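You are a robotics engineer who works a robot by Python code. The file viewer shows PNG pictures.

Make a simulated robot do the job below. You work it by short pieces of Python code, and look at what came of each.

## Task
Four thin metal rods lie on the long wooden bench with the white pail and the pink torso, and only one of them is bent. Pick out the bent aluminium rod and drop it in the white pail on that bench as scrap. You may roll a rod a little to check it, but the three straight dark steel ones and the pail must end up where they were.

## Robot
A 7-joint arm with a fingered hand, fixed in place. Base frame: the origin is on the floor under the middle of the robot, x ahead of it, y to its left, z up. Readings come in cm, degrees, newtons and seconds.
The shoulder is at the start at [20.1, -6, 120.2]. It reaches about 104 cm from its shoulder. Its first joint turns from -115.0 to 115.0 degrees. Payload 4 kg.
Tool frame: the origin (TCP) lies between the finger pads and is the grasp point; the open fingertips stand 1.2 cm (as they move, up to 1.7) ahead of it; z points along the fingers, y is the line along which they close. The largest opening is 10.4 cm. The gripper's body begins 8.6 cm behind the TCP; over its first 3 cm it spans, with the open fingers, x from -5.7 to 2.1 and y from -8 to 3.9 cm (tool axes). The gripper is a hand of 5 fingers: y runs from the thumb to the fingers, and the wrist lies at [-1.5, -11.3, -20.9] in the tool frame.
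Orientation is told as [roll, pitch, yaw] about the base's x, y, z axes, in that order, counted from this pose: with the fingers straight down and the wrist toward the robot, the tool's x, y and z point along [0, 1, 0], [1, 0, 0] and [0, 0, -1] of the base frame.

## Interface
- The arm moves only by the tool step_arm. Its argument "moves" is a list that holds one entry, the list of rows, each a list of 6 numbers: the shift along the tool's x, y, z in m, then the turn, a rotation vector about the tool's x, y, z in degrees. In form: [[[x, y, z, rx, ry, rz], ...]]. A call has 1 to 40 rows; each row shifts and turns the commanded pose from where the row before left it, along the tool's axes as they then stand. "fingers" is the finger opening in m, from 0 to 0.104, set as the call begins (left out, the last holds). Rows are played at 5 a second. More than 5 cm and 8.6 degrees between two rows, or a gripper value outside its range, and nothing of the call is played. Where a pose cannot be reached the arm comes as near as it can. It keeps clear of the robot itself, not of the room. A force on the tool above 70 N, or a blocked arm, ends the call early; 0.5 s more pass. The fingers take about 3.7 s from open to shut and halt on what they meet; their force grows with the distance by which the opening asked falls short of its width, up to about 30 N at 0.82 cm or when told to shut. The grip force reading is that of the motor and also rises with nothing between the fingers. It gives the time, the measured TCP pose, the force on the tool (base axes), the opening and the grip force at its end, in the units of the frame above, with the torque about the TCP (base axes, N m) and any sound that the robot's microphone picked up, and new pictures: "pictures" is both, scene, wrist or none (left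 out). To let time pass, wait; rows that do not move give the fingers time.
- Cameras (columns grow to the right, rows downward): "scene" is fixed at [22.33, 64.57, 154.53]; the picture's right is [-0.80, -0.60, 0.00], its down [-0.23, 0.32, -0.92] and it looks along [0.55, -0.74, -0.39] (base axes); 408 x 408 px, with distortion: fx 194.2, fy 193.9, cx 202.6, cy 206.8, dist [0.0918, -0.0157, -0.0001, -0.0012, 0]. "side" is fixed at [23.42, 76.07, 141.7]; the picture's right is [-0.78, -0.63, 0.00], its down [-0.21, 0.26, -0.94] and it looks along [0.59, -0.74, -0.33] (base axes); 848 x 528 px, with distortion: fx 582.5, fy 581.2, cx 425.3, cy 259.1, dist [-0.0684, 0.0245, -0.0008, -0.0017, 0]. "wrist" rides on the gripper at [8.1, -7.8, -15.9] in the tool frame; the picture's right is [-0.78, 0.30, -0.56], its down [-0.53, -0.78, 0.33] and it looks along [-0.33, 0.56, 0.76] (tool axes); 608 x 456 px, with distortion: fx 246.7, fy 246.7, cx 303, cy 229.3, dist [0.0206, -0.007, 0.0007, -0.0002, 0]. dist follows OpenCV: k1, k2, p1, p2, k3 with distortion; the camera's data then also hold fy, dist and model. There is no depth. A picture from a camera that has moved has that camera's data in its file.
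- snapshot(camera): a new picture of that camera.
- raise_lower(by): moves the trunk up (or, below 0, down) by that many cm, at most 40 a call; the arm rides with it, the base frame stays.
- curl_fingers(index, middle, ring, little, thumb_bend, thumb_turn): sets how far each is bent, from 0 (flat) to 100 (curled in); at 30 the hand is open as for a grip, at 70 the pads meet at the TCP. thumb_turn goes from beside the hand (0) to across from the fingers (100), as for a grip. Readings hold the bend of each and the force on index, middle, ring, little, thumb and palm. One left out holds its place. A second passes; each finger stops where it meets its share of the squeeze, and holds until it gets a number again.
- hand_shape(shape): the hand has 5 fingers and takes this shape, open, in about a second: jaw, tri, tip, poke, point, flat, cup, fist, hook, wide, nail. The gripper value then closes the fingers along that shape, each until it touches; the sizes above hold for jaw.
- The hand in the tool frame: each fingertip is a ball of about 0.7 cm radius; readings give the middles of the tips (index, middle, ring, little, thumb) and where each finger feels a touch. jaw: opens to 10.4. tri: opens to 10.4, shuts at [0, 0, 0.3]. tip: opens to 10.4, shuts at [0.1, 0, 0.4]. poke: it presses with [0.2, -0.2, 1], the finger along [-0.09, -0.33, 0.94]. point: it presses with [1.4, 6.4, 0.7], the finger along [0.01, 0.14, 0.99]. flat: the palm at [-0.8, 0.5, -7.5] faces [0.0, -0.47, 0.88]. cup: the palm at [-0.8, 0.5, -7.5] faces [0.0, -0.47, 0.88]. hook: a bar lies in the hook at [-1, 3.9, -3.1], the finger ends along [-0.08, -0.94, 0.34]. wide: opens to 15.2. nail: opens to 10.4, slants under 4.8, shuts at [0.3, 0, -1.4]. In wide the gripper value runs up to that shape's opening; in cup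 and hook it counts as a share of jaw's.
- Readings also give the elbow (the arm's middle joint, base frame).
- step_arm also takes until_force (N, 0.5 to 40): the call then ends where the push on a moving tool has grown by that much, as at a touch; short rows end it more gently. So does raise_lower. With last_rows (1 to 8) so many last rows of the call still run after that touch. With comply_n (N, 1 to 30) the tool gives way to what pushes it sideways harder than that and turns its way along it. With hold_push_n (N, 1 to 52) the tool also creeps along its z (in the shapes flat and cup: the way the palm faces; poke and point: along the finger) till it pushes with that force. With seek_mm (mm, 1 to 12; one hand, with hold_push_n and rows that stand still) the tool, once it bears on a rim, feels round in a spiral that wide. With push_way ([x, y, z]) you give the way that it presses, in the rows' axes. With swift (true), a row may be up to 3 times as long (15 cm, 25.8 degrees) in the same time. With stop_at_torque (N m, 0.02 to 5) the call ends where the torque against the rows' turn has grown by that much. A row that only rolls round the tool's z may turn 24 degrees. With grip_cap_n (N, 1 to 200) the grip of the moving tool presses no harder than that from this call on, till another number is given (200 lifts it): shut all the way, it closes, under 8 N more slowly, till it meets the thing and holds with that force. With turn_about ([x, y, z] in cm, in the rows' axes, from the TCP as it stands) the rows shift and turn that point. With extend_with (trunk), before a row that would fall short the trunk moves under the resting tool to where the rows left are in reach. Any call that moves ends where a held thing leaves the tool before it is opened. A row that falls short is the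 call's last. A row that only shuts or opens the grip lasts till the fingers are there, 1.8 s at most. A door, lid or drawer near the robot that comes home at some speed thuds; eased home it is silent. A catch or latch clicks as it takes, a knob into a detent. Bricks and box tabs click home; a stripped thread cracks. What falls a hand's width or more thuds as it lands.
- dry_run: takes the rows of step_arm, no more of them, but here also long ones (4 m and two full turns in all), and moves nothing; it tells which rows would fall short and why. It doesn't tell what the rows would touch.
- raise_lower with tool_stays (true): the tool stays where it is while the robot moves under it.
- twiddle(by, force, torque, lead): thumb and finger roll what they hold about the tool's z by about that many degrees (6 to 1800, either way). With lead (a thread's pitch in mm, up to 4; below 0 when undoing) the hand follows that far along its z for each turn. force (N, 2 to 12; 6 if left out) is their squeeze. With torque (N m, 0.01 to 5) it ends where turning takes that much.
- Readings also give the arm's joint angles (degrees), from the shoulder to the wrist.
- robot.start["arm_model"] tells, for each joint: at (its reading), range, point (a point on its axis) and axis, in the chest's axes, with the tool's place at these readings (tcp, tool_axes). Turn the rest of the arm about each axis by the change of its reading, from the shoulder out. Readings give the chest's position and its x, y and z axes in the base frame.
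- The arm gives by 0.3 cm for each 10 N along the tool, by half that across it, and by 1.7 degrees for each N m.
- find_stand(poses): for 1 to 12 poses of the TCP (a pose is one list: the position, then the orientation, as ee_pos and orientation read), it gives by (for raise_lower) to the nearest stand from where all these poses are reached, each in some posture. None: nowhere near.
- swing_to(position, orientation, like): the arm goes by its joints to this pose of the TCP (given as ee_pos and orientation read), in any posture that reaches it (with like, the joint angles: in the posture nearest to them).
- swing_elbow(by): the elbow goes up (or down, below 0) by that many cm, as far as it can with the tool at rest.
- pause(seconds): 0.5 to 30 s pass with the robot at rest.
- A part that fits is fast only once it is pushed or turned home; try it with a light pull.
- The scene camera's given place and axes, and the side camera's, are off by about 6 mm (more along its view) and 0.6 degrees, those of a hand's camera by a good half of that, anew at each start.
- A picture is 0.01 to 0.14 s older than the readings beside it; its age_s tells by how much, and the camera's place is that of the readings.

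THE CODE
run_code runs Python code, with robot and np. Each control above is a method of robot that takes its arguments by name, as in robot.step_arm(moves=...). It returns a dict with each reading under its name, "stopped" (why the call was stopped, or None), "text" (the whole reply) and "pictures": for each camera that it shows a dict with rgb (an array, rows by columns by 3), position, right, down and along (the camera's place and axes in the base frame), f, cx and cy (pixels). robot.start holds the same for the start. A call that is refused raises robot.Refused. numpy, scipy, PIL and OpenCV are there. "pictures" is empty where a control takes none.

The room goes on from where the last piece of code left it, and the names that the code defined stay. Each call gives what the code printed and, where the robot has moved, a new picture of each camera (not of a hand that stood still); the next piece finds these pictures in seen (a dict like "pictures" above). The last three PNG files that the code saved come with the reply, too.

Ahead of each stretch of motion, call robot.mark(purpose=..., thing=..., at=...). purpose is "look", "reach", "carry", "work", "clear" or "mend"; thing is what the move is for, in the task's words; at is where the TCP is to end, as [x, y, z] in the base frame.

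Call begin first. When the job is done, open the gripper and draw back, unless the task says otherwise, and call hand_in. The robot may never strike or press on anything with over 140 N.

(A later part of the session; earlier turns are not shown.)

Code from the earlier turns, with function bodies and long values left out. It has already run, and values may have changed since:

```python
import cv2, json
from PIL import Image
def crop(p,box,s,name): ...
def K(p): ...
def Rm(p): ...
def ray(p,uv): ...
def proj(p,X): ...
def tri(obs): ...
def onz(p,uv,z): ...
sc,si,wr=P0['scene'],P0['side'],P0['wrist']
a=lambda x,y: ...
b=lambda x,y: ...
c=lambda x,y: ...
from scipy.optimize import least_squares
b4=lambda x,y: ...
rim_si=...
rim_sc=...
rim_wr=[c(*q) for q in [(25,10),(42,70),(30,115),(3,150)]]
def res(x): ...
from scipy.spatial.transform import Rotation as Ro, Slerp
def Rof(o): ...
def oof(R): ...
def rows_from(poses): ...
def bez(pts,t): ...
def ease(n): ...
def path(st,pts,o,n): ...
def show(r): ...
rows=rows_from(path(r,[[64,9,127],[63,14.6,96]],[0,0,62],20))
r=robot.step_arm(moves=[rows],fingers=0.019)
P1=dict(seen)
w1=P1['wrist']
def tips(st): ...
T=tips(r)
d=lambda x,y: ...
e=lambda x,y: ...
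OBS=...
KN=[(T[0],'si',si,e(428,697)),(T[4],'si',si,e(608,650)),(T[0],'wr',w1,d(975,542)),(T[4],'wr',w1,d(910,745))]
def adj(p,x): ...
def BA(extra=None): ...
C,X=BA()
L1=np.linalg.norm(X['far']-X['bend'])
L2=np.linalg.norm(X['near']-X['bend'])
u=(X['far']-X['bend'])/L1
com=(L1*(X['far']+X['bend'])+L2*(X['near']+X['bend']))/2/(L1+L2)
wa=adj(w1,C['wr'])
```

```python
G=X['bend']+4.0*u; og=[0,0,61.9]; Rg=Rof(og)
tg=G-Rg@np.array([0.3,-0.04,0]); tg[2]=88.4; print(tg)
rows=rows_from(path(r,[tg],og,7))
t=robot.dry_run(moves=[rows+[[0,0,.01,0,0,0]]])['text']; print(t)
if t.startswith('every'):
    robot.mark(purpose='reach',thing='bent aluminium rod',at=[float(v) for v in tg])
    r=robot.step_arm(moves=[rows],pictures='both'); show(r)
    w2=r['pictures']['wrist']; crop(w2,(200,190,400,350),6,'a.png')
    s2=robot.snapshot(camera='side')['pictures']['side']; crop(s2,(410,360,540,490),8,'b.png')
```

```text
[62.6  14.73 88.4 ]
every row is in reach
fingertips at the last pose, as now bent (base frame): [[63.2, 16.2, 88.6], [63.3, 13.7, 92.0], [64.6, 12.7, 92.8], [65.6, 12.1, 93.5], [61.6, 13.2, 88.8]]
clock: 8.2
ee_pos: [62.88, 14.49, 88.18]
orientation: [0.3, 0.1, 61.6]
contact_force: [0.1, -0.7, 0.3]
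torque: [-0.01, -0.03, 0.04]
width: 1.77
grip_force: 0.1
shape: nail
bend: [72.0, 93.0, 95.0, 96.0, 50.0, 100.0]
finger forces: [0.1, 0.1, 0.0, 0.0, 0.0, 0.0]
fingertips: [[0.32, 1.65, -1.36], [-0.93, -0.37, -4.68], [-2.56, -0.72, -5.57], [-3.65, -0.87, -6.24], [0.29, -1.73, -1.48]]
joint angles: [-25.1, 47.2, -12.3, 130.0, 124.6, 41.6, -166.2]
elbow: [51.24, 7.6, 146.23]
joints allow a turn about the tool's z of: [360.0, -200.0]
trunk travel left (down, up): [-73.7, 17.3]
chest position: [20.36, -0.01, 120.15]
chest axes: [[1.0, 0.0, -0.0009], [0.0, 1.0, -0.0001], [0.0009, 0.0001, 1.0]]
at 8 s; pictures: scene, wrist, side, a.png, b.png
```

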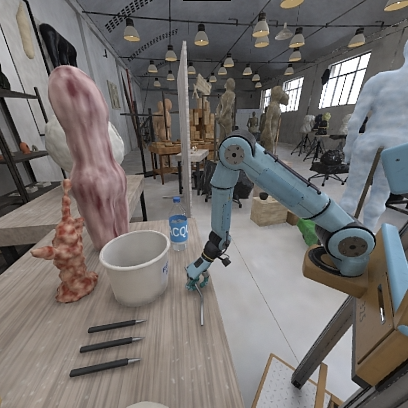

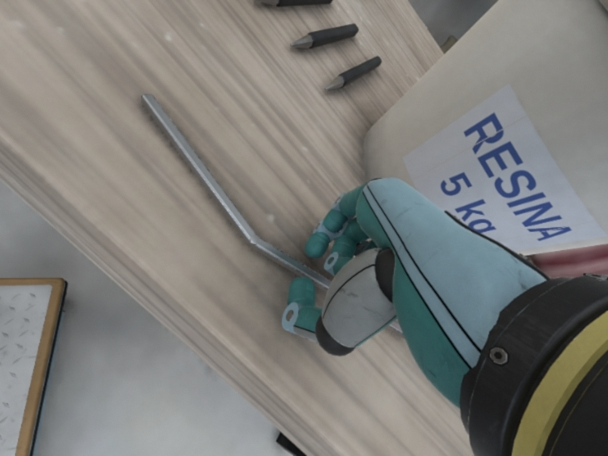

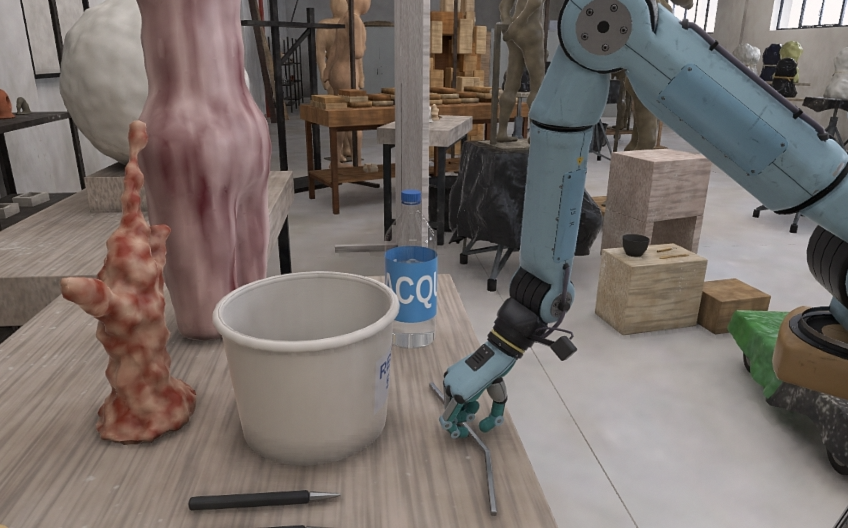

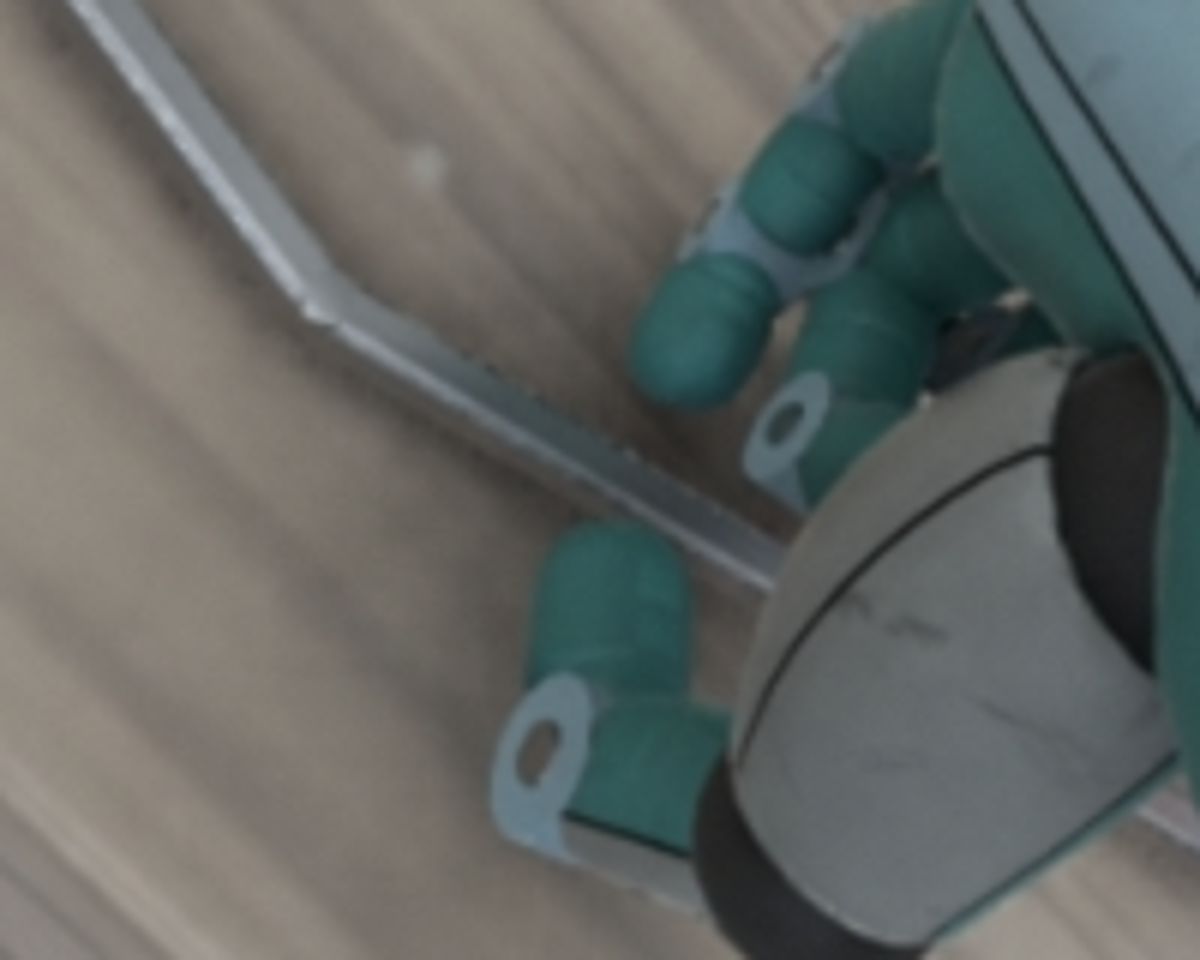

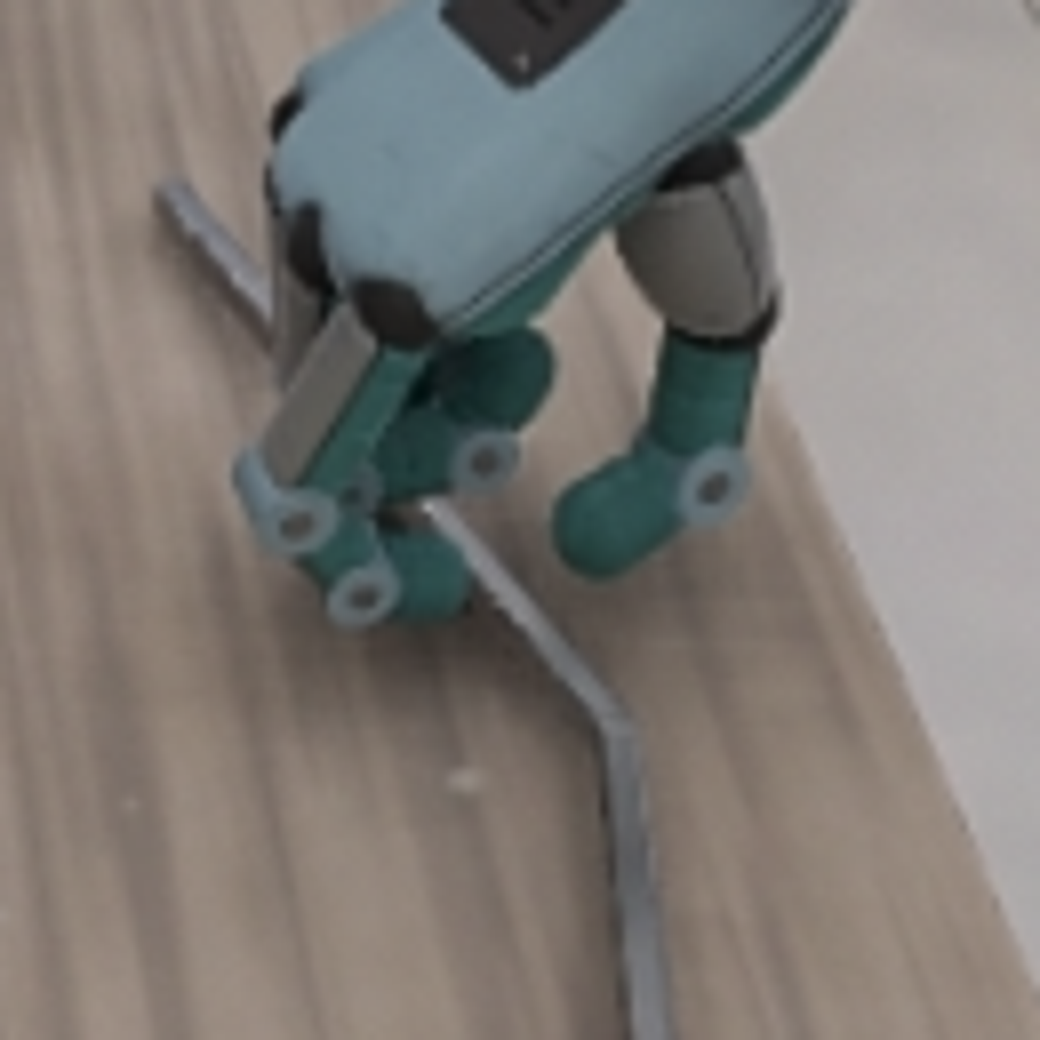

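```python
r2=r
g=lambda x,y:(x/6+200-.5,y/6+190-.5)
OBS+=[('bend','wr',w2,g(325,297)),('speck','wr',w2,g(427,167))]
C,X=BA(); Rt=Rof(r['orientation'])
print({n:(X[n]-r['ee_pos'])@Rt for n in('far','bend','near','speck')})
robot.mark(purpose='reach',thing='bent aluminium rod',at=[62.8,14.55,87.6])
r=robot.step_arm(moves=[[[0]*6]*5],hold_push_n=3,pictures='wrist'); show(r)
crop(r['pictures']['wrist'],(200,190,400,350),6,'a.png')
crop(robot.snapshot(camera='side')['pictures']['side'],(410,360,540,490),8,'b.png')
```

```text
rms 0.4892731114096214 1.1756761474379118
{'far': array([-15.27,   0.16,  -0.52]), 'bend': array([ 4.75,  0.07, -0.45]), 'near': array([15.58,  5.03, -0.34]), 'speck': array([4.27, 2.78, 0.03])}
clock: 9.6
ee_pos: [62.9, 14.66, 87.74]
orientation: [0.3, 0.1, 61.6]
contact_force: [0.0, 0.3, 0.2]
mean force: [-0.03, 0.11, -0.12]
torque: [0.01, 0.01, 0.01]
width: 1.77
grip_force: 0.1
shape: nail
bend: [72.0, 93.0, 95.0, 96.0, 50.0, 100.0]
finger forces: [0.1, 0.0, 0.0, 0.0, 0.0, 0.0]
fingertips: [[0.32, 1.65, -1.36], [-0.93, -0.37, -4.68], [-2.56, -0.72, -5.57], [-3.65, -0.87, -6.24], [0.29, -1.73, -1.48]]
joint angles: [-25.2, 47.9, -12.3, 129.8, 125.2, 41.9, -166.7]
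elbow: [51.41, 7.63, 145.91]
joints allow a turn about the tool's z of: [360.0, -200.0]
trunk travel left (down, up): [-73.7, 17.3]
chest position: [20.36, -0.01, 120.15]
chest axes: [[1.0, 0.0, -0.0009], [0.0, 1.0, -0.0001], [0.0009, 0.0001, 1.0]]
at 10 s; pictures: scene, wrist, side, a.png, b.png
```

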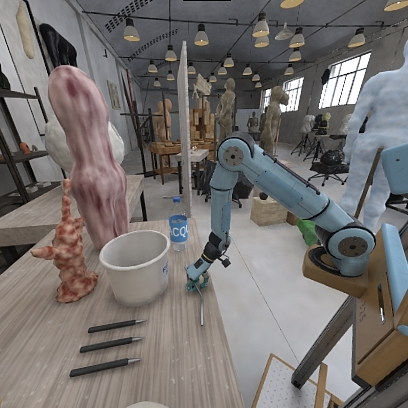

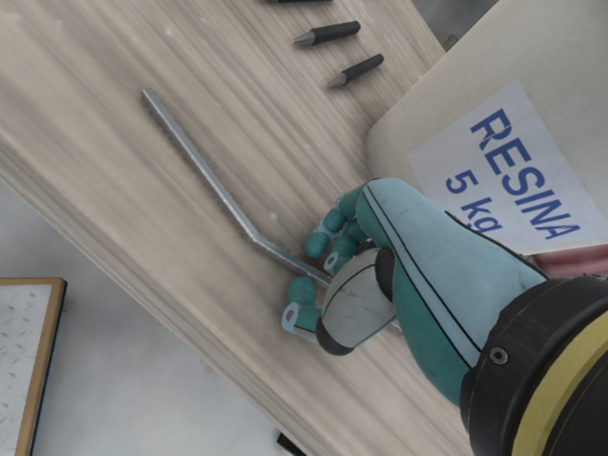

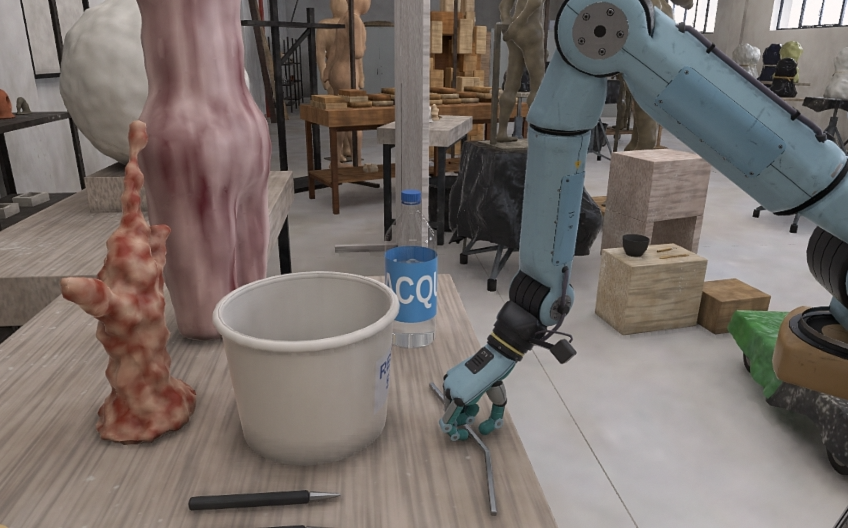

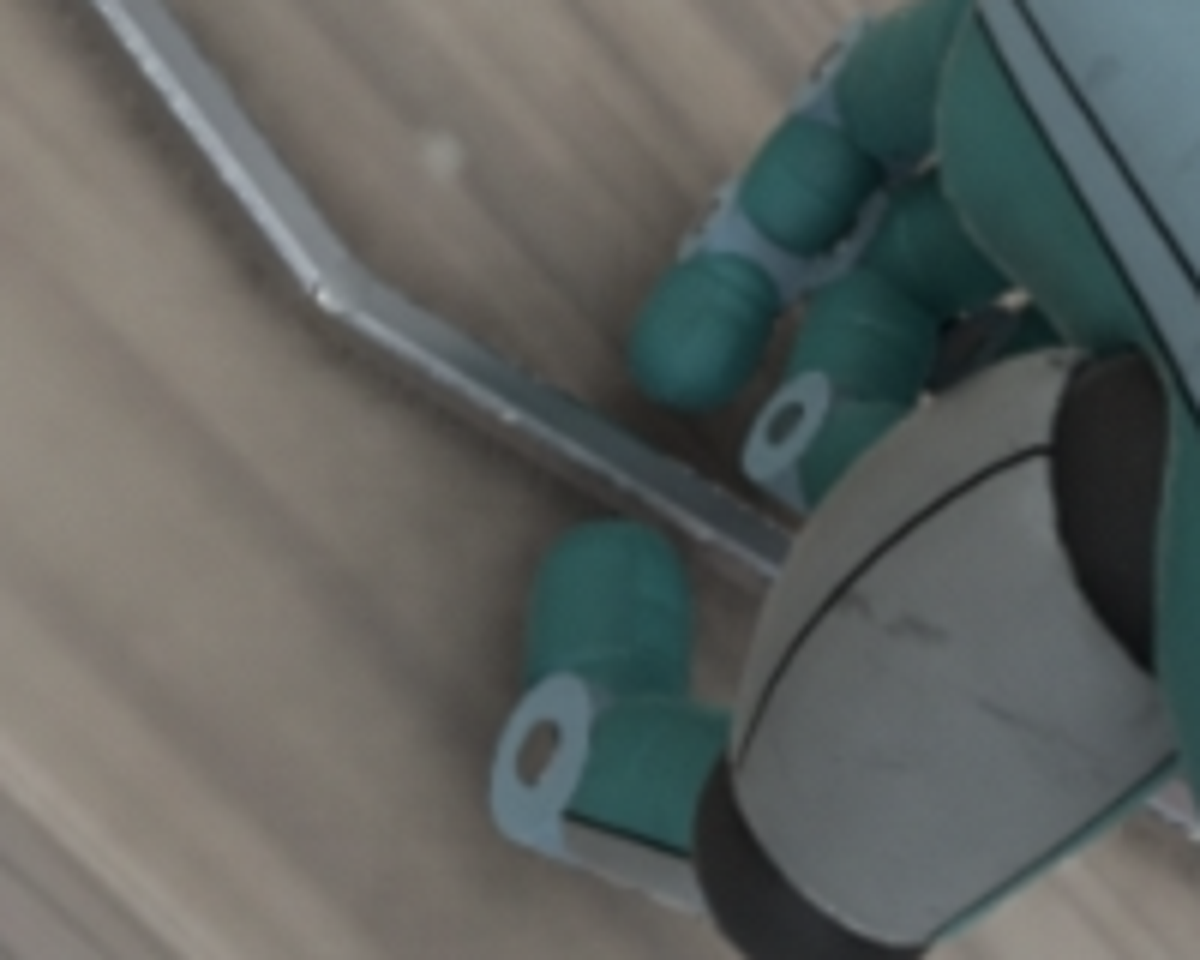

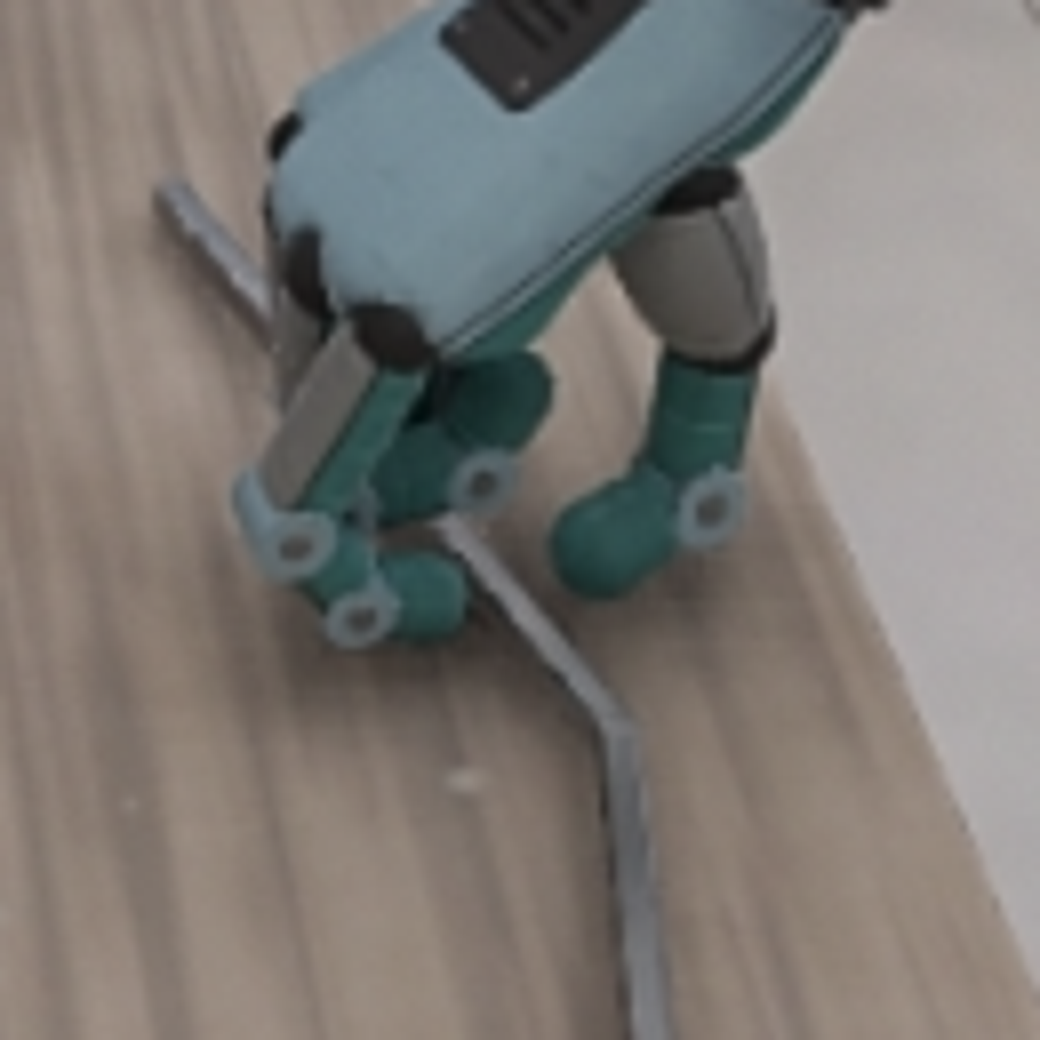

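```python
r=robot.step_arm(moves=[[[0]*6]*6],hold_push_n=3); show(r)
if r['contact_force'][2]>1.5 or r['mean force'][2]>1.5:
    r=robot.step_arm(moves=[[[0]*6]*8],fingers=0,grip_cap_n=5,hold_push_n=3); show(r)
crop(robot.snapshot(camera='wrist')['pictures']['wrist'],(200,190,400,350),6,'a.png')
crop(robot.snapshot(camera='side')['pictures']['side'],(410,360,540,490),8,'b.png')
```

```text
clock: 11.2
ee_pos: [62.87, 14.54, 87.29]
orientation: [0.3, 0.1, 61.6]
contact_force: [1.9, 0.0, 2.6]
mean force: [0.19, -0.32, 0.36]
torque: [0.0, -0.01, -0.01]
width: 1.85
grip_force: 0.0
shape: nail
bend: [72.0, 93.0, 95.0, 96.0, 50.0, 100.0]
finger forces: [1.7, 0.1, 0.1, 0.1, 0.6, 0.1]
fingertips: [[0.29, 1.54, -1.41], [-0.93, -0.37, -4.68], [-2.56, -0.72, -5.57], [-3.65, -0.87, -6.24], [0.29, -1.73, -1.48]]
touch: [[0.6, 1.31, -0.67], -, -, -, [0.08, -1.55, -0.68]]
joint angles: [-25.3, 48.6, -12.4, 129.5, 125.7, 42.3, -167.2]
elbow: [51.59, 8.1, 145.32]
joints allow a turn about the tool's z of: [360.0, -200.0]
trunk travel left (down, up): [-73.7, 17.3]
chest position: [20.36, -0.02, 120.16]
chest axes: [[1.0, 0.0, -0.0009], [0.0, 1.0, -0.0001], [0.0009, 0.0001, 1.0]]
clock: 13.8
ee_pos: [62.87, 14.49, 87.27]
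orientation: [0.2, 0.1, 61.6]
contact_force: [1.2, 0.8, 3.7]
mean force: [0.88, 0.24, 2.71]
torque: [0.06, 0.02, -0.03]
width: 0.51
grip_force: 4.9
shape: nail
bend: [75.0, 99.0, 100.0, 100.0, 50.0, 100.0]
finger forces: [6.3, 0.0, 0.0, 0.0, 3.5, 0.1]
fingertips: [[0.36, 0.83, -1.4], [-0.91, -0.36, -5.76], [-2.53, -0.49, -6.42], [-3.6, -0.65, -6.96], [0.23, -1.14, -1.51]]
touch: [[0.57, 0.65, -1.01], -, -, -, [0.32, -0.59, -1.53]]
joint angles: [-25.3, 48.7, -12.4, 129.6, 125.8, 42.5, -167.2]
elbow: [51.59, 8.1, 145.32]
joints allow a turn about the tool's z of: [360.0, -200.0]
trunk travel left (down, up): [-73.7, 17.3]
chest position: [20.36, -0.02, 120.15]
chest axes: [[1.0, 0.0, -0.0009], [0.0, 1.0, -0.0001], [0.0009, 0.0001, 1.0]]
at 14 s; pictures: scene, wrist, side, a.png, b.png
```

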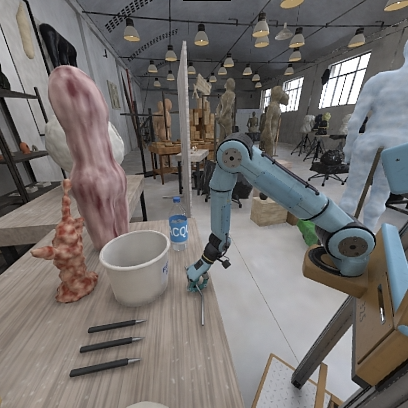

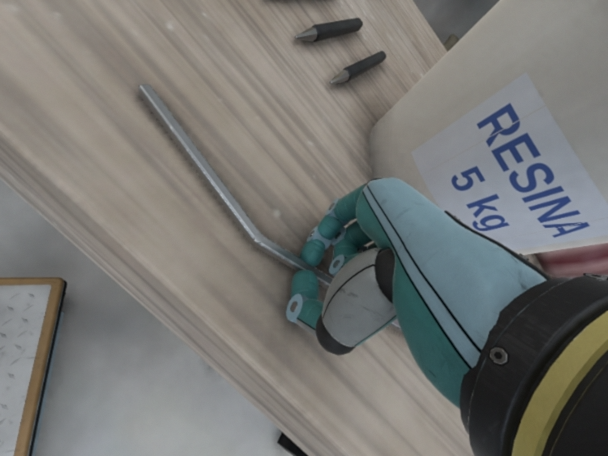

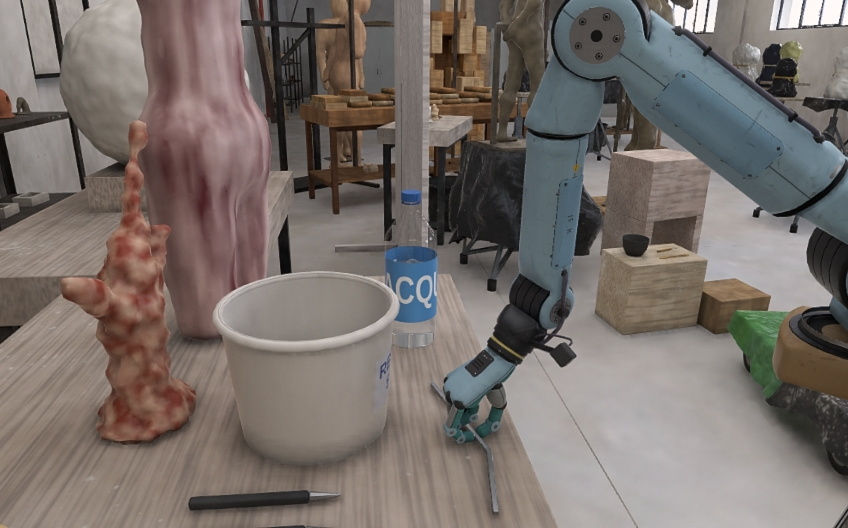

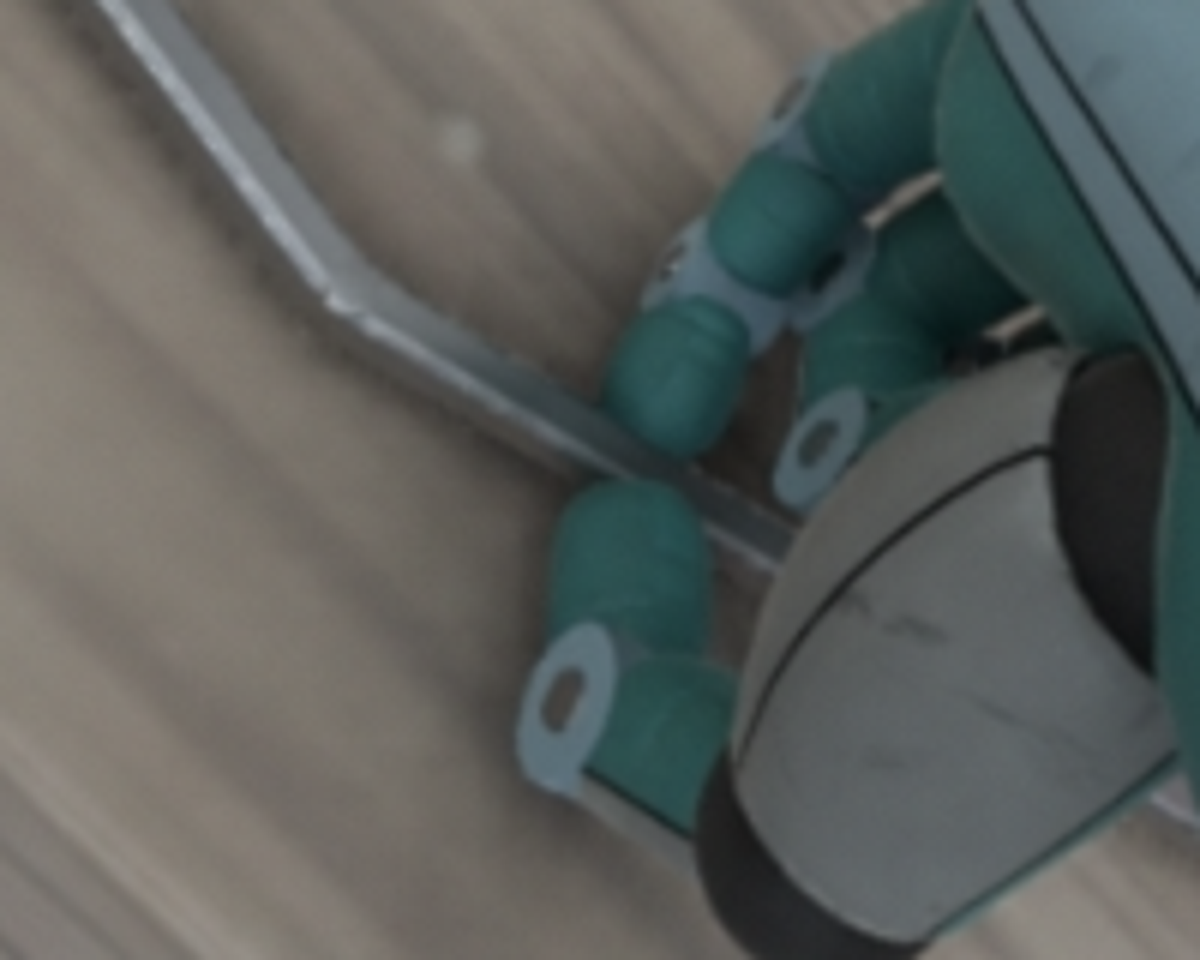

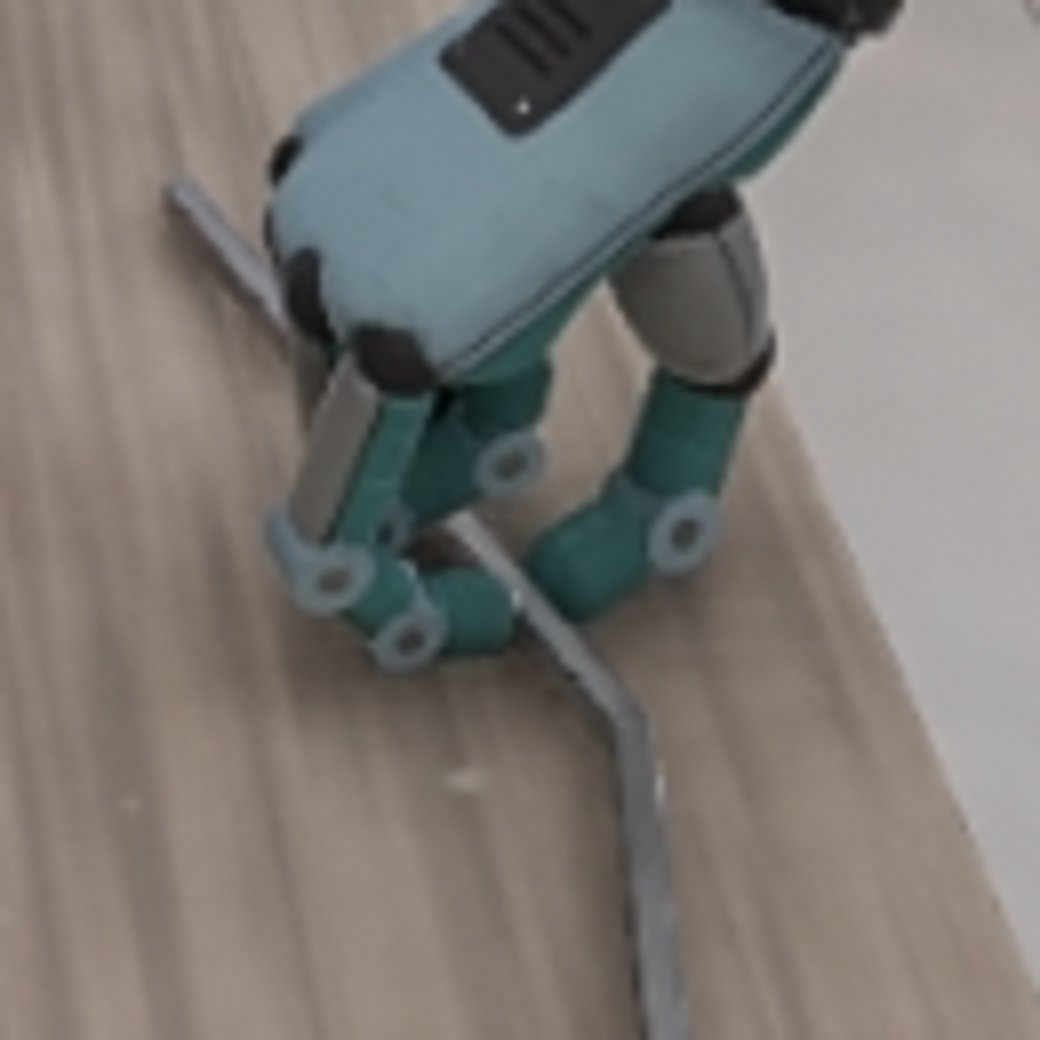

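```python
robot.mark(purpose='carry',thing='bent aluminium rod',at=[62.9,14.5,93.7])
r=robot.step_arm(moves=[[[0,0,-0.008,0,0,0]]*8]); show(r)
crop(robot.snapshot(camera='wrist')['pictures']['wrist'],(200,190,400,350),6,'a.png')
crop(robot.snapshot(camera='side')['pictures']['side'],(390,310,570,520),6,'b.png')
```

```text
clock: 15.9
ee_pos: [62.77, 14.53, 93.68]
orientation: [0.3, 0.1, 61.6]
contact_force: [0.0, 0.1, 0.0]
torque: [-0.03, 0.03, 0.0]
width: 0.42
grip_force: 5.1
shape: nail
bend: [75.0, 99.0, 100.0, 100.0, 50.0, 100.0]
finger forces: [3.6, 0.0, 0.1, 0.1, 3.7, 0.0]
fingertips: [[0.36, 0.83, -1.4], [-0.91, -0.36, -5.76], [-2.53, -0.49, -6.42], [-3.6, -0.65, -6.96], [0.45, -1.23, -1.45]]
touch: [[0.36, 0.16, -1.43], -, -, -, [0.32, -0.59, -1.24]]
joint angles: [-27.9, 39.5, -15.8, 131.9, 117.0, 39.4, -157.4]
elbow: [46.99, 7.12, 150.59]
joints allow a turn about the tool's z of: [360.0, -200.0]
trunk travel left (down, up): [-73.7, 17.3]
chest position: [20.35, -0.02, 120.17]
chest axes: [[1.0, 0.0, -0.0009], [0.0, 1.0, -0.0001], [0.0009, 0.0001, 1.0]]
at 16 s; pictures: scene, wrist, side, a.png, b.png
```

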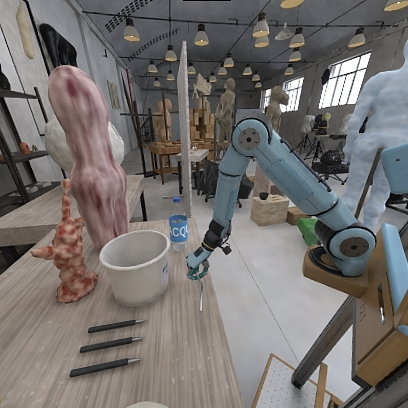

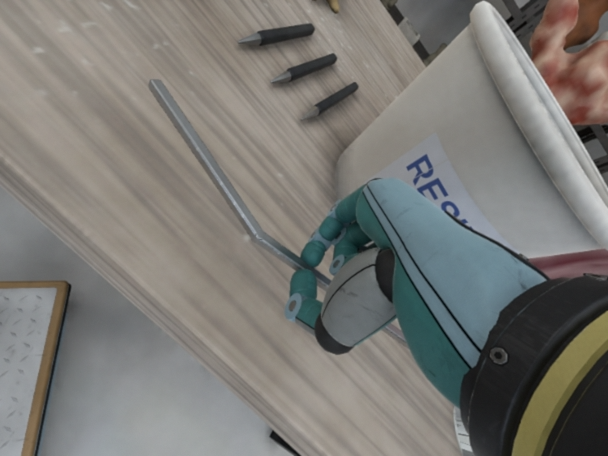

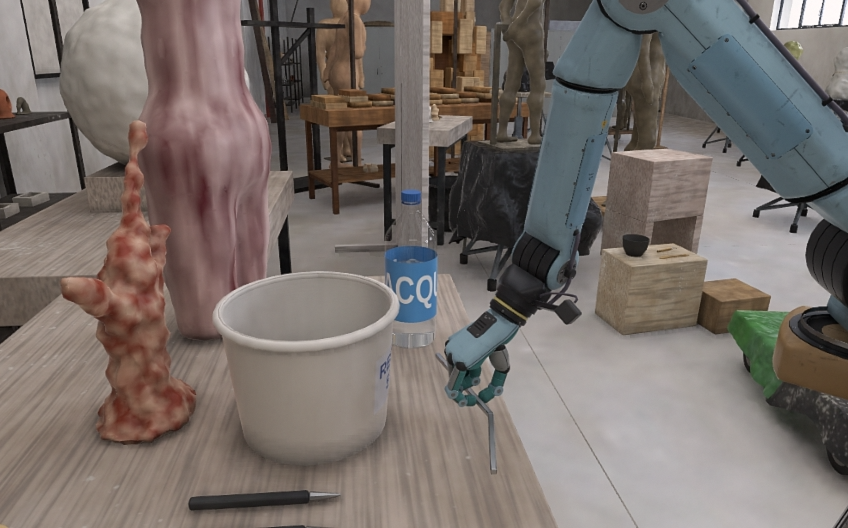

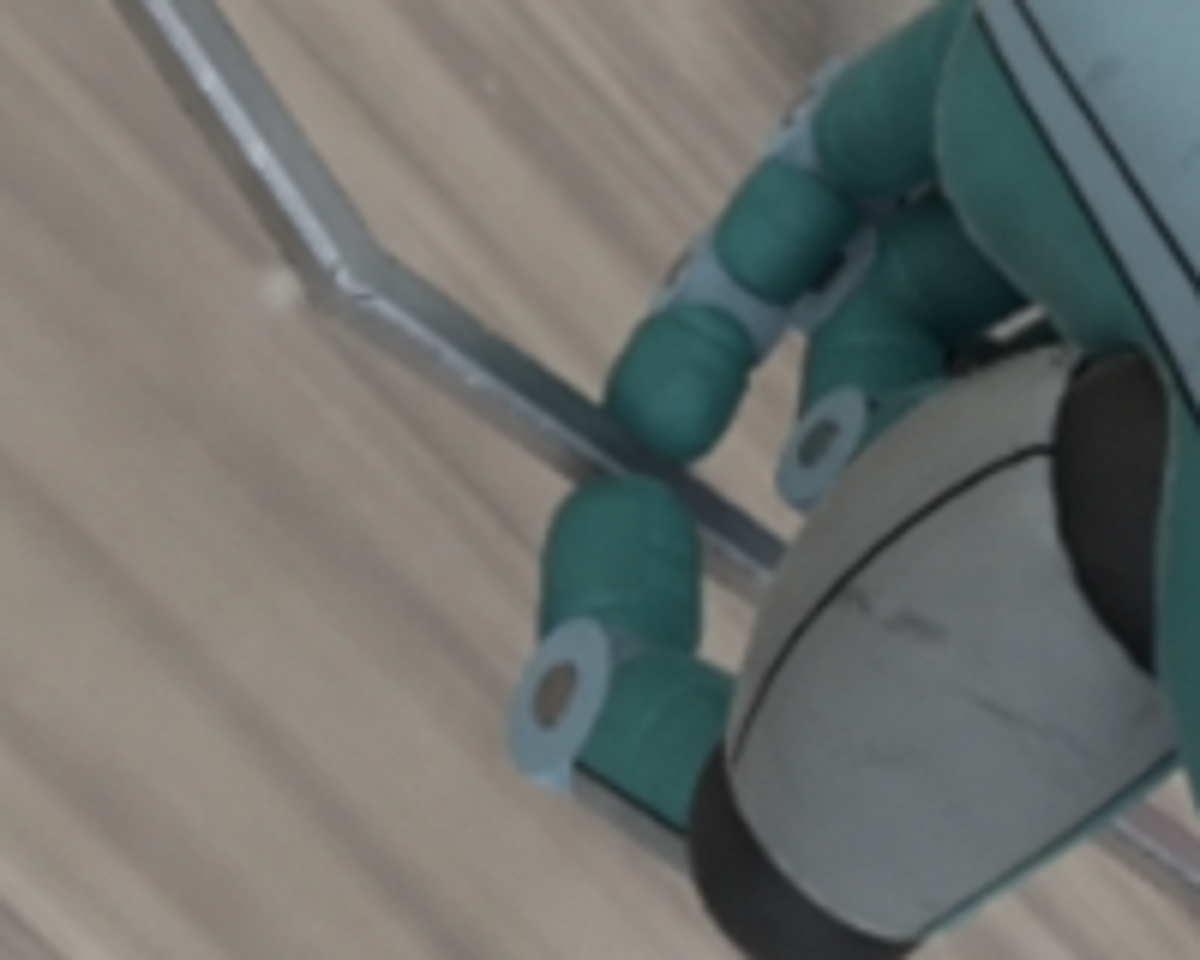

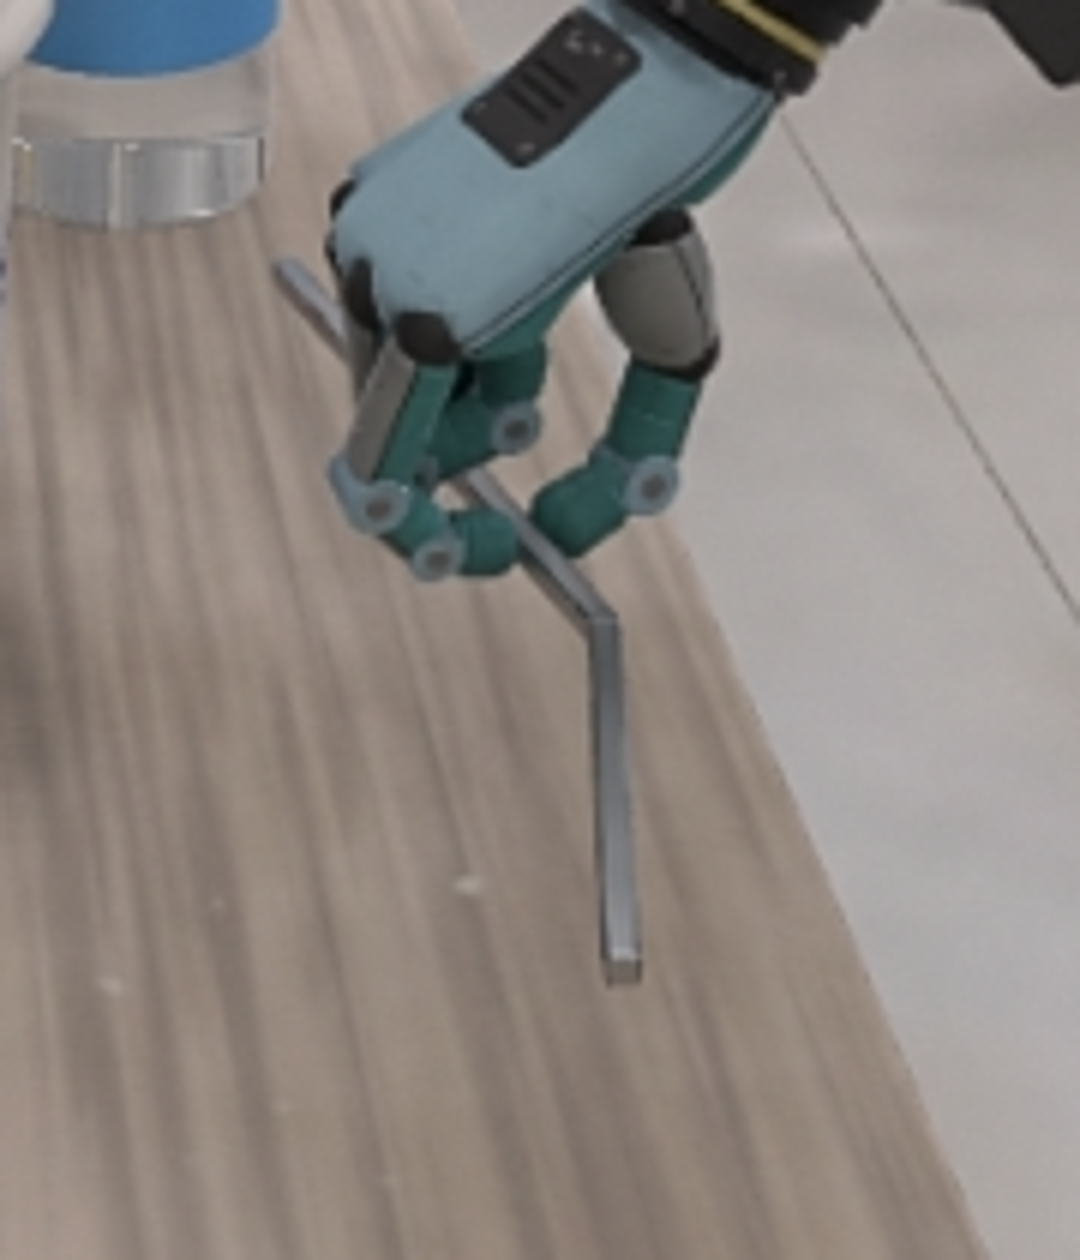

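```python
P3=dict(seen); w3=adj(P3['wrist'],C['wr']); sa=adj(si,C['si']); ca=adj(sc,C['sc']); r3=r
h=lambda x,y:(x/6+390-.5,y/6+310-.5)
Rt=Rof(r['orientation']); p3=np.array(r['ee_pos'])
nb=tri([(w3,g(350,278)),(sa,h(603,625))]); nn=tri([(w3,(154,82)),(sa,h(623,970))])
tb=(nb[0]-p3)@Rt; tn=(nn[0]-p3)@Rt; print(nb,nn,tb,tn)
o_,d_=ray(sa,h(283,265)); ts=np.linspace(80,130,2000); Q=o_+ts[:,None]*d_
m=np.abs(np.linalg.norm(Q-nb[0],axis=1)-20)+(ts<90)*99; tf=(Q[m.argmin()]-p3)@Rt; print(tf)
w1a=adj(w1,C['wr']); wra=adj(wr,C['wr'])
rim_w1=[(456,38),(456,70),(474,118),(505,175),(545,228),(578,260),(585,240),(560,170),(520,103),(485,57)]
def res(x):
    o=[]
    for p,pts in ((sa,rim_si),(ca,rim_sc),(wra,rim_wr),(w1a,rim_w1)):
        th=np.linspace(0,2*np.pi,1500); cc=proj(p,np.c_[x[0]+x[3]*np.cos(th),x[1]+x[3]*np.sin(th),0*th+x[2]])
        o+=[np.linalg.norm(cc-uv,axis=1).min() for uv in pts]
    return o
f=least_squares(res,[84.5,26.5,108,12.7],diff_step=1e-3); PL=f.x; print(PL,f.fun)
```

```text
(array([58.57, 16.6 , 94.91]), [0.08, 0.08]) (array([51.83, 26.45, 94.89]), [0.01, 0.01]) [ 4.69 -0.18 -1.21] [15.3   5.28 -1.14]
[-15.3   -0.86  -0.64]
[ 84.36  26.45 107.77  12.74] [0.4  1.29 1.05 1.   0.43 0.46 0.03 0.09 0.2  0.61 0.17 0.1  0.35 0.95
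 0.16 0.06 0.18 0.31 1.82 1.22 0.35 0.21 0.36 0.52 0.52 0.74 1.29 1.93
 3.45 3.15 0.61 1.61 1.2  4.56 3.   1.47]
at 16 s; pictures: none, as the robot has not moved
```

```python
def seg(p,q,n): return np.linspace(p,q,n)
ROD=np.r_[seg(tf,tb,21),seg(tb,tn,13)]
HB=np.array([[x,y,z] for x in np.linspace(-5.8,2.4,5) for y in np.linspace(-5.5,4.5,6) for z in np.linspace(-12.9,-3,7)]+[[x,y,z] for x in(-.8,1.3) for y in np.linspace(-5,5,7) for z in(-.5,-3)])
HW=seg(np.array([-1.5,-3,-11.]),np.array([-1.5,-11.3,-20.9]),8)
def dpail(P):
    rr=np.hypot(P[:,0]-PL[0],P[:,1]-PL[1]); z=P[:,2]
    A=np.array([10.8,88.]);B=np.array([12.4,107.8]);Q=np.c_[rr,z]
    t=((Q-A)@(B-A)/((B-A)@(B-A))).clip(0,1)
    return min((np.linalg.norm(Q-A-t[:,None]*(B-A),axis=1)-.4).min(),(np.hypot(rr-PL[3],z-PL[2])-.9).min())
def dbot(P):
    rr=np.hypot(P[:,0]-90.4,P[:,1]+4.1); return np.hypot((rr-4.8).clip(0),(P[:,2]-118.6).clip(0)).min()
def clr(p,R):
    W=lambda A:p+A@R.T
    return np.array([dpail(W(ROD)),min(dpail(W(HB)),dpail(W(HW))-4.5),dbot(W(ROD)),min(dbot(W(HB)),dbot(W(HW))-4.5),W(ROD)[:,2].min()])
for roll in (45,50,55,60):
  for p in ([84.4,30,108],[84.4,31,106],[85,31,104],[85,32,103]):
    R=Rof([roll,0,0]);p=np.array(p,float); print(roll,p,clr(p,R),p+R@tf,p+R@tn)
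```

```text
45 [ 84.4  30.  108. ] [ 3.4   3.73 19.04 15.9  97.64] [83.54 18.73 97.64] [ 89.68  40.01 119.62]
45 [ 84.4  31.  106. ] [ 4.23  2.87 20.   16.59 95.64] [83.54 19.73 95.64] [ 89.68  41.01 117.62]
45 [ 85.  31. 104.] [ 3.22  1.42 19.84 16.19 93.64] [84.14 19.73 93.64] [ 90.28  41.01 115.62]
45 [ 85.  32. 103.] [ 1.82  1.03 20.81 16.96 92.64] [84.14 20.73 92.64] [ 90.28  42.01 114.62]
50 [ 84.4  30.  108. ] [ 4.26  2.95 19.95 15.03 96.7 ] [83.54 19.68 96.7 ] [ 89.68  38.96 120.45]
50 [ 84.4  31.  106. ] [ 5.09  1.75 20.91 15.76 94.7 ] [83.54 20.68 94.7 ] [ 89.68  39.96 118.45]
50 [ 85.  31. 104.] [ 3.92  0.18 20.75 15.35 92.7 ] [84.14 20.68 92.7 ] [ 90.28  39.96 116.45]
50 [ 85.  32. 103.] [ 2.53 -0.25 21.73 16.09 91.7 ] [84.14 21.68 91.7 ] [ 90.28  40.96 115.45]
55 [ 84.4  30.  108. ] [ 5.21  2.   20.93 14.33 95.84] [83.54 20.7  95.84] [ 89.68  37.84 121.19]
55 [ 84.4  31.  106. ] [ 5.96  0.6  21.9  15.04 93.84] [83.54 21.7  93.84] [ 89.68  38.84 119.19]
55 [ 85.  31. 104.] [ 4.61 -1.09 21.75 14.62 91.84] [84.14 21.7  91.84] [ 90.28  38.84 117.19]
55 [ 85.  32. 103.] [ 3.23 -1.61 22.72 15.34 90.84] [84.14 22.7  90.84] [ 90.28  39.84 116.19]
60 [ 84.4  30.  108. ] [ 6.22  0.82 21.99 13.75 95.07] [83.54 21.8  95.07] [ 89.68  36.66 121.82]
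60 [ 84.4  31.  106. ] [ 6.5  -0.67 22.96 14.44 93.07] [83.54 22.8  93.07] [ 89.68  37.66 119.82]
60 [ 85.  31. 104.] [ 5.29 -2.37 22.82 14.   91.07] [84.14 22.8  91.07] [ 90.28  37.66 117.82]
60 [ 85.  32. 103.] [ 3.91 -3.01 23.79 14.71 90.07] [84.14 23.8  90.07] [ 90.28  38.66 116.82]
at 16 s; pictures: none, as the robot has not moved
```

```python
orel=[50,0,10]; Rrel=Rof(orel); prel=np.array([83.6,30.9,107.]); ppre=np.array([83.3,32,123.5])
n=26; sl=Slerp([0,1],Ro.from_matrix([Rt,Rrel]))
ps=[(bez([p3,p3+[0,0,24],[68,25,126],ppre],t),sl(t**1.5).as_matrix()) for t in ease(n)]
for p,R in ps[::2]: print(p,clr(p,R))
rows=rows_from(ps); print(max(np.linalg.norm(q[:3]) for q in rows),max(np.linalg.norm(q[3:]) for q in rows))
print(robot.dry_run(moves=[rows+rows_from([ps[-1],(prel,Rrel)])])['text'])
```

```text
[62.77 14.53 93.68] [ 9.79  4.37 13.23 22.31 94.24]
[62.8  14.58 96.6 ] [ 9.59  4.2  13.22 22.26 97.05]
[ 63.02  14.99 101.95] [  9.1    3.92  13.25  22.02 101.95]
[ 63.49  15.77 106.68] [  7.51   3.53  13.33  21.67 106.02]
[ 64.22  16.86 110.8 ] [  7.     5.18  13.47  21.44 109.32]
[ 65.23  18.21 114.32] [  7.33   7.05  13.7   21.51 111.89]
[ 66.53  19.79 117.27] [  7.74   9.39  14.05  21.72 113.76]
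[ 68.14  21.53 119.65] [  7.79  11.52  14.55  21.93 114.98]
[ 70.08  23.4  121.49] [  7.53  13.02  15.24  22.03 115.59]
[ 72.36  25.34 122.81] [  7.05  13.58  16.17  21.96 115.64]
[ 75.    27.3  123.61] [  6.6   13.57  17.37  21.67 115.18]
[ 78.03  29.24 123.92] [  6.6   13.51  18.87  21.11 114.27]
[ 81.44  31.11 123.76] [  7.47  13.79  20.68  20.48 112.97]
[ 83.3  32.  123.5] [  8.22  14.12  21.71  19.99 112.2 ]
0.027631826842517093 4.264349569497035
every row is in reach
fingertips at the last pose, as now bent (base frame): [[84.5, 30.2, 108.2], [84.2, 25.9, 109.9], [84.2, 24.3, 109.1], [84.3, 23.2, 108.6], [82.6, 29.7, 108.2]]
at 16 s; pictures: scene, wrist, side
```

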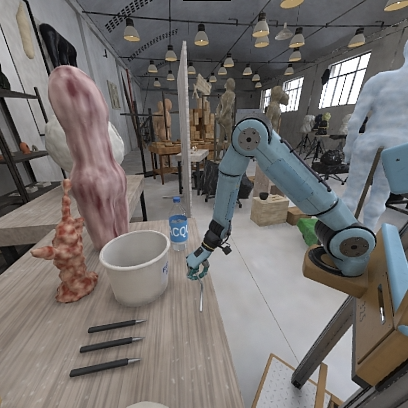

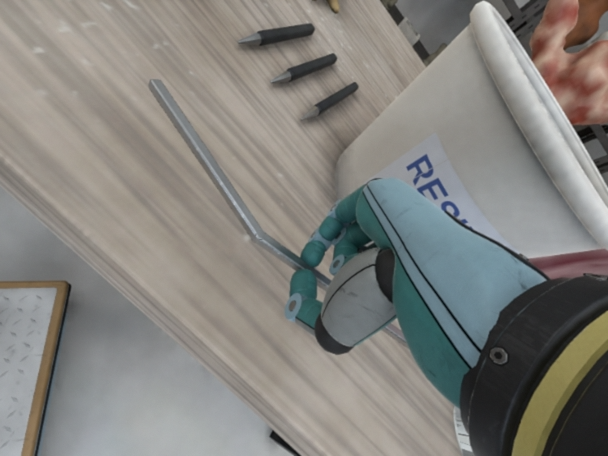

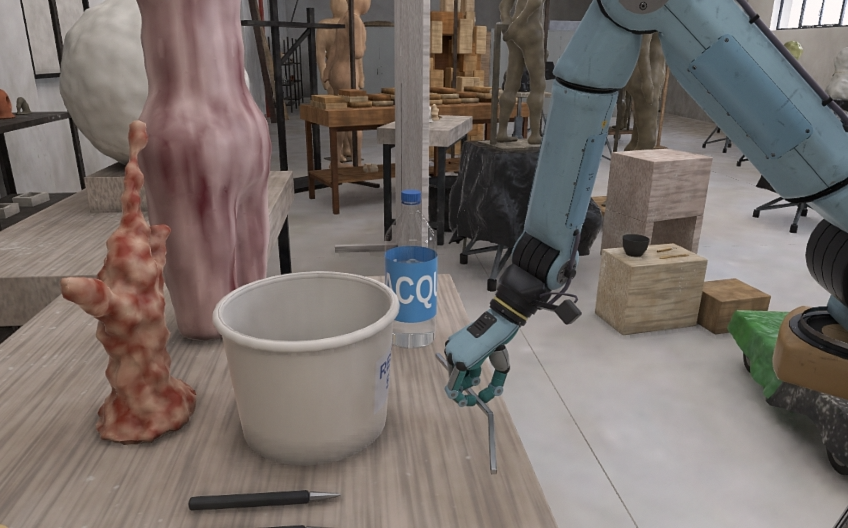

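```python
robot.mark(purpose='carry',thing='bent aluminium rod',at=[float(v) for v in ppre])
r=robot.step_arm(moves=[rows]); show(r)
s4=robot.snapshot(camera='side')['pictures']['side']
def overlay(p,Cc,st,box,s,name):
    im=np.array(Image.fromarray(p['rgb']).crop(box).resize(((box[2]-box[0])*s,(box[3]-box[1])*s),Image.BICUBIC))
    W=np.array(st['ee_pos'])+np.array([tf,tb,tn])@Rof(st['orientation']).T
    th=np.linspace(0,2*np.pi,25); W=np.r_[W,np.c_[PL[0]+PL[3]*np.cos(th),PL[1]+PL[3]*np.sin(th),0*th+PL[2]]]
    for q in (proj(adj(p,Cc),W)+.5-box[:2])*s: cv2.circle(im,(int(q[0]),int(q[1])),4,(255,0,0),1)
    Image.fromarray(im).save(name)
overlay(s4,C['si'],r,(180,60,480,380),3,'a.png')
```

```text
clock: 21.7
ee_pos: [83.25, 31.93, 123.51]
orientation: [50.3, -0.1, 10.2]
contact_force: [0.2, -0.5, -0.3]
torque: [-0.07, 0.04, -0.01]
width: 0.4
grip_force: 5.2
shape: nail
bend: [75.0, 99.0, 100.0, 100.0, 50.0, 100.0]
finger forces: [3.4, 0.1, 0.1, 0.0, 3.4, 0.0]
fingertips: [[0.36, 0.83, -1.4], [-0.91, -0.36, -5.76], [-2.53, -0.49, -6.42], [-3.6, -0.65, -6.96], [0.21, -1.23, -1.45]]
touch: [[0.36, 0.26, -1.28], -, -, -, [0.29, -0.57, -1.45]]
joint angles: [-27.9, 31.4, -12.1, 94.9, 93.1, 35.9, -46.1]
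elbow: [42.87, 5.08, 154.38]
joints allow a turn about the tool's z of: [120.0, -140.0]
trunk travel left (down, up): [-73.7, 17.3]
chest position: [20.36, -0.01, 120.18]
chest axes: [[1.0, 0.0, -0.0009], [0.0, 1.0, -0.0002], [0.0009, 0.0002, 1.0]]
at 22 s; pictures: scene, wrist, side, a.png
```

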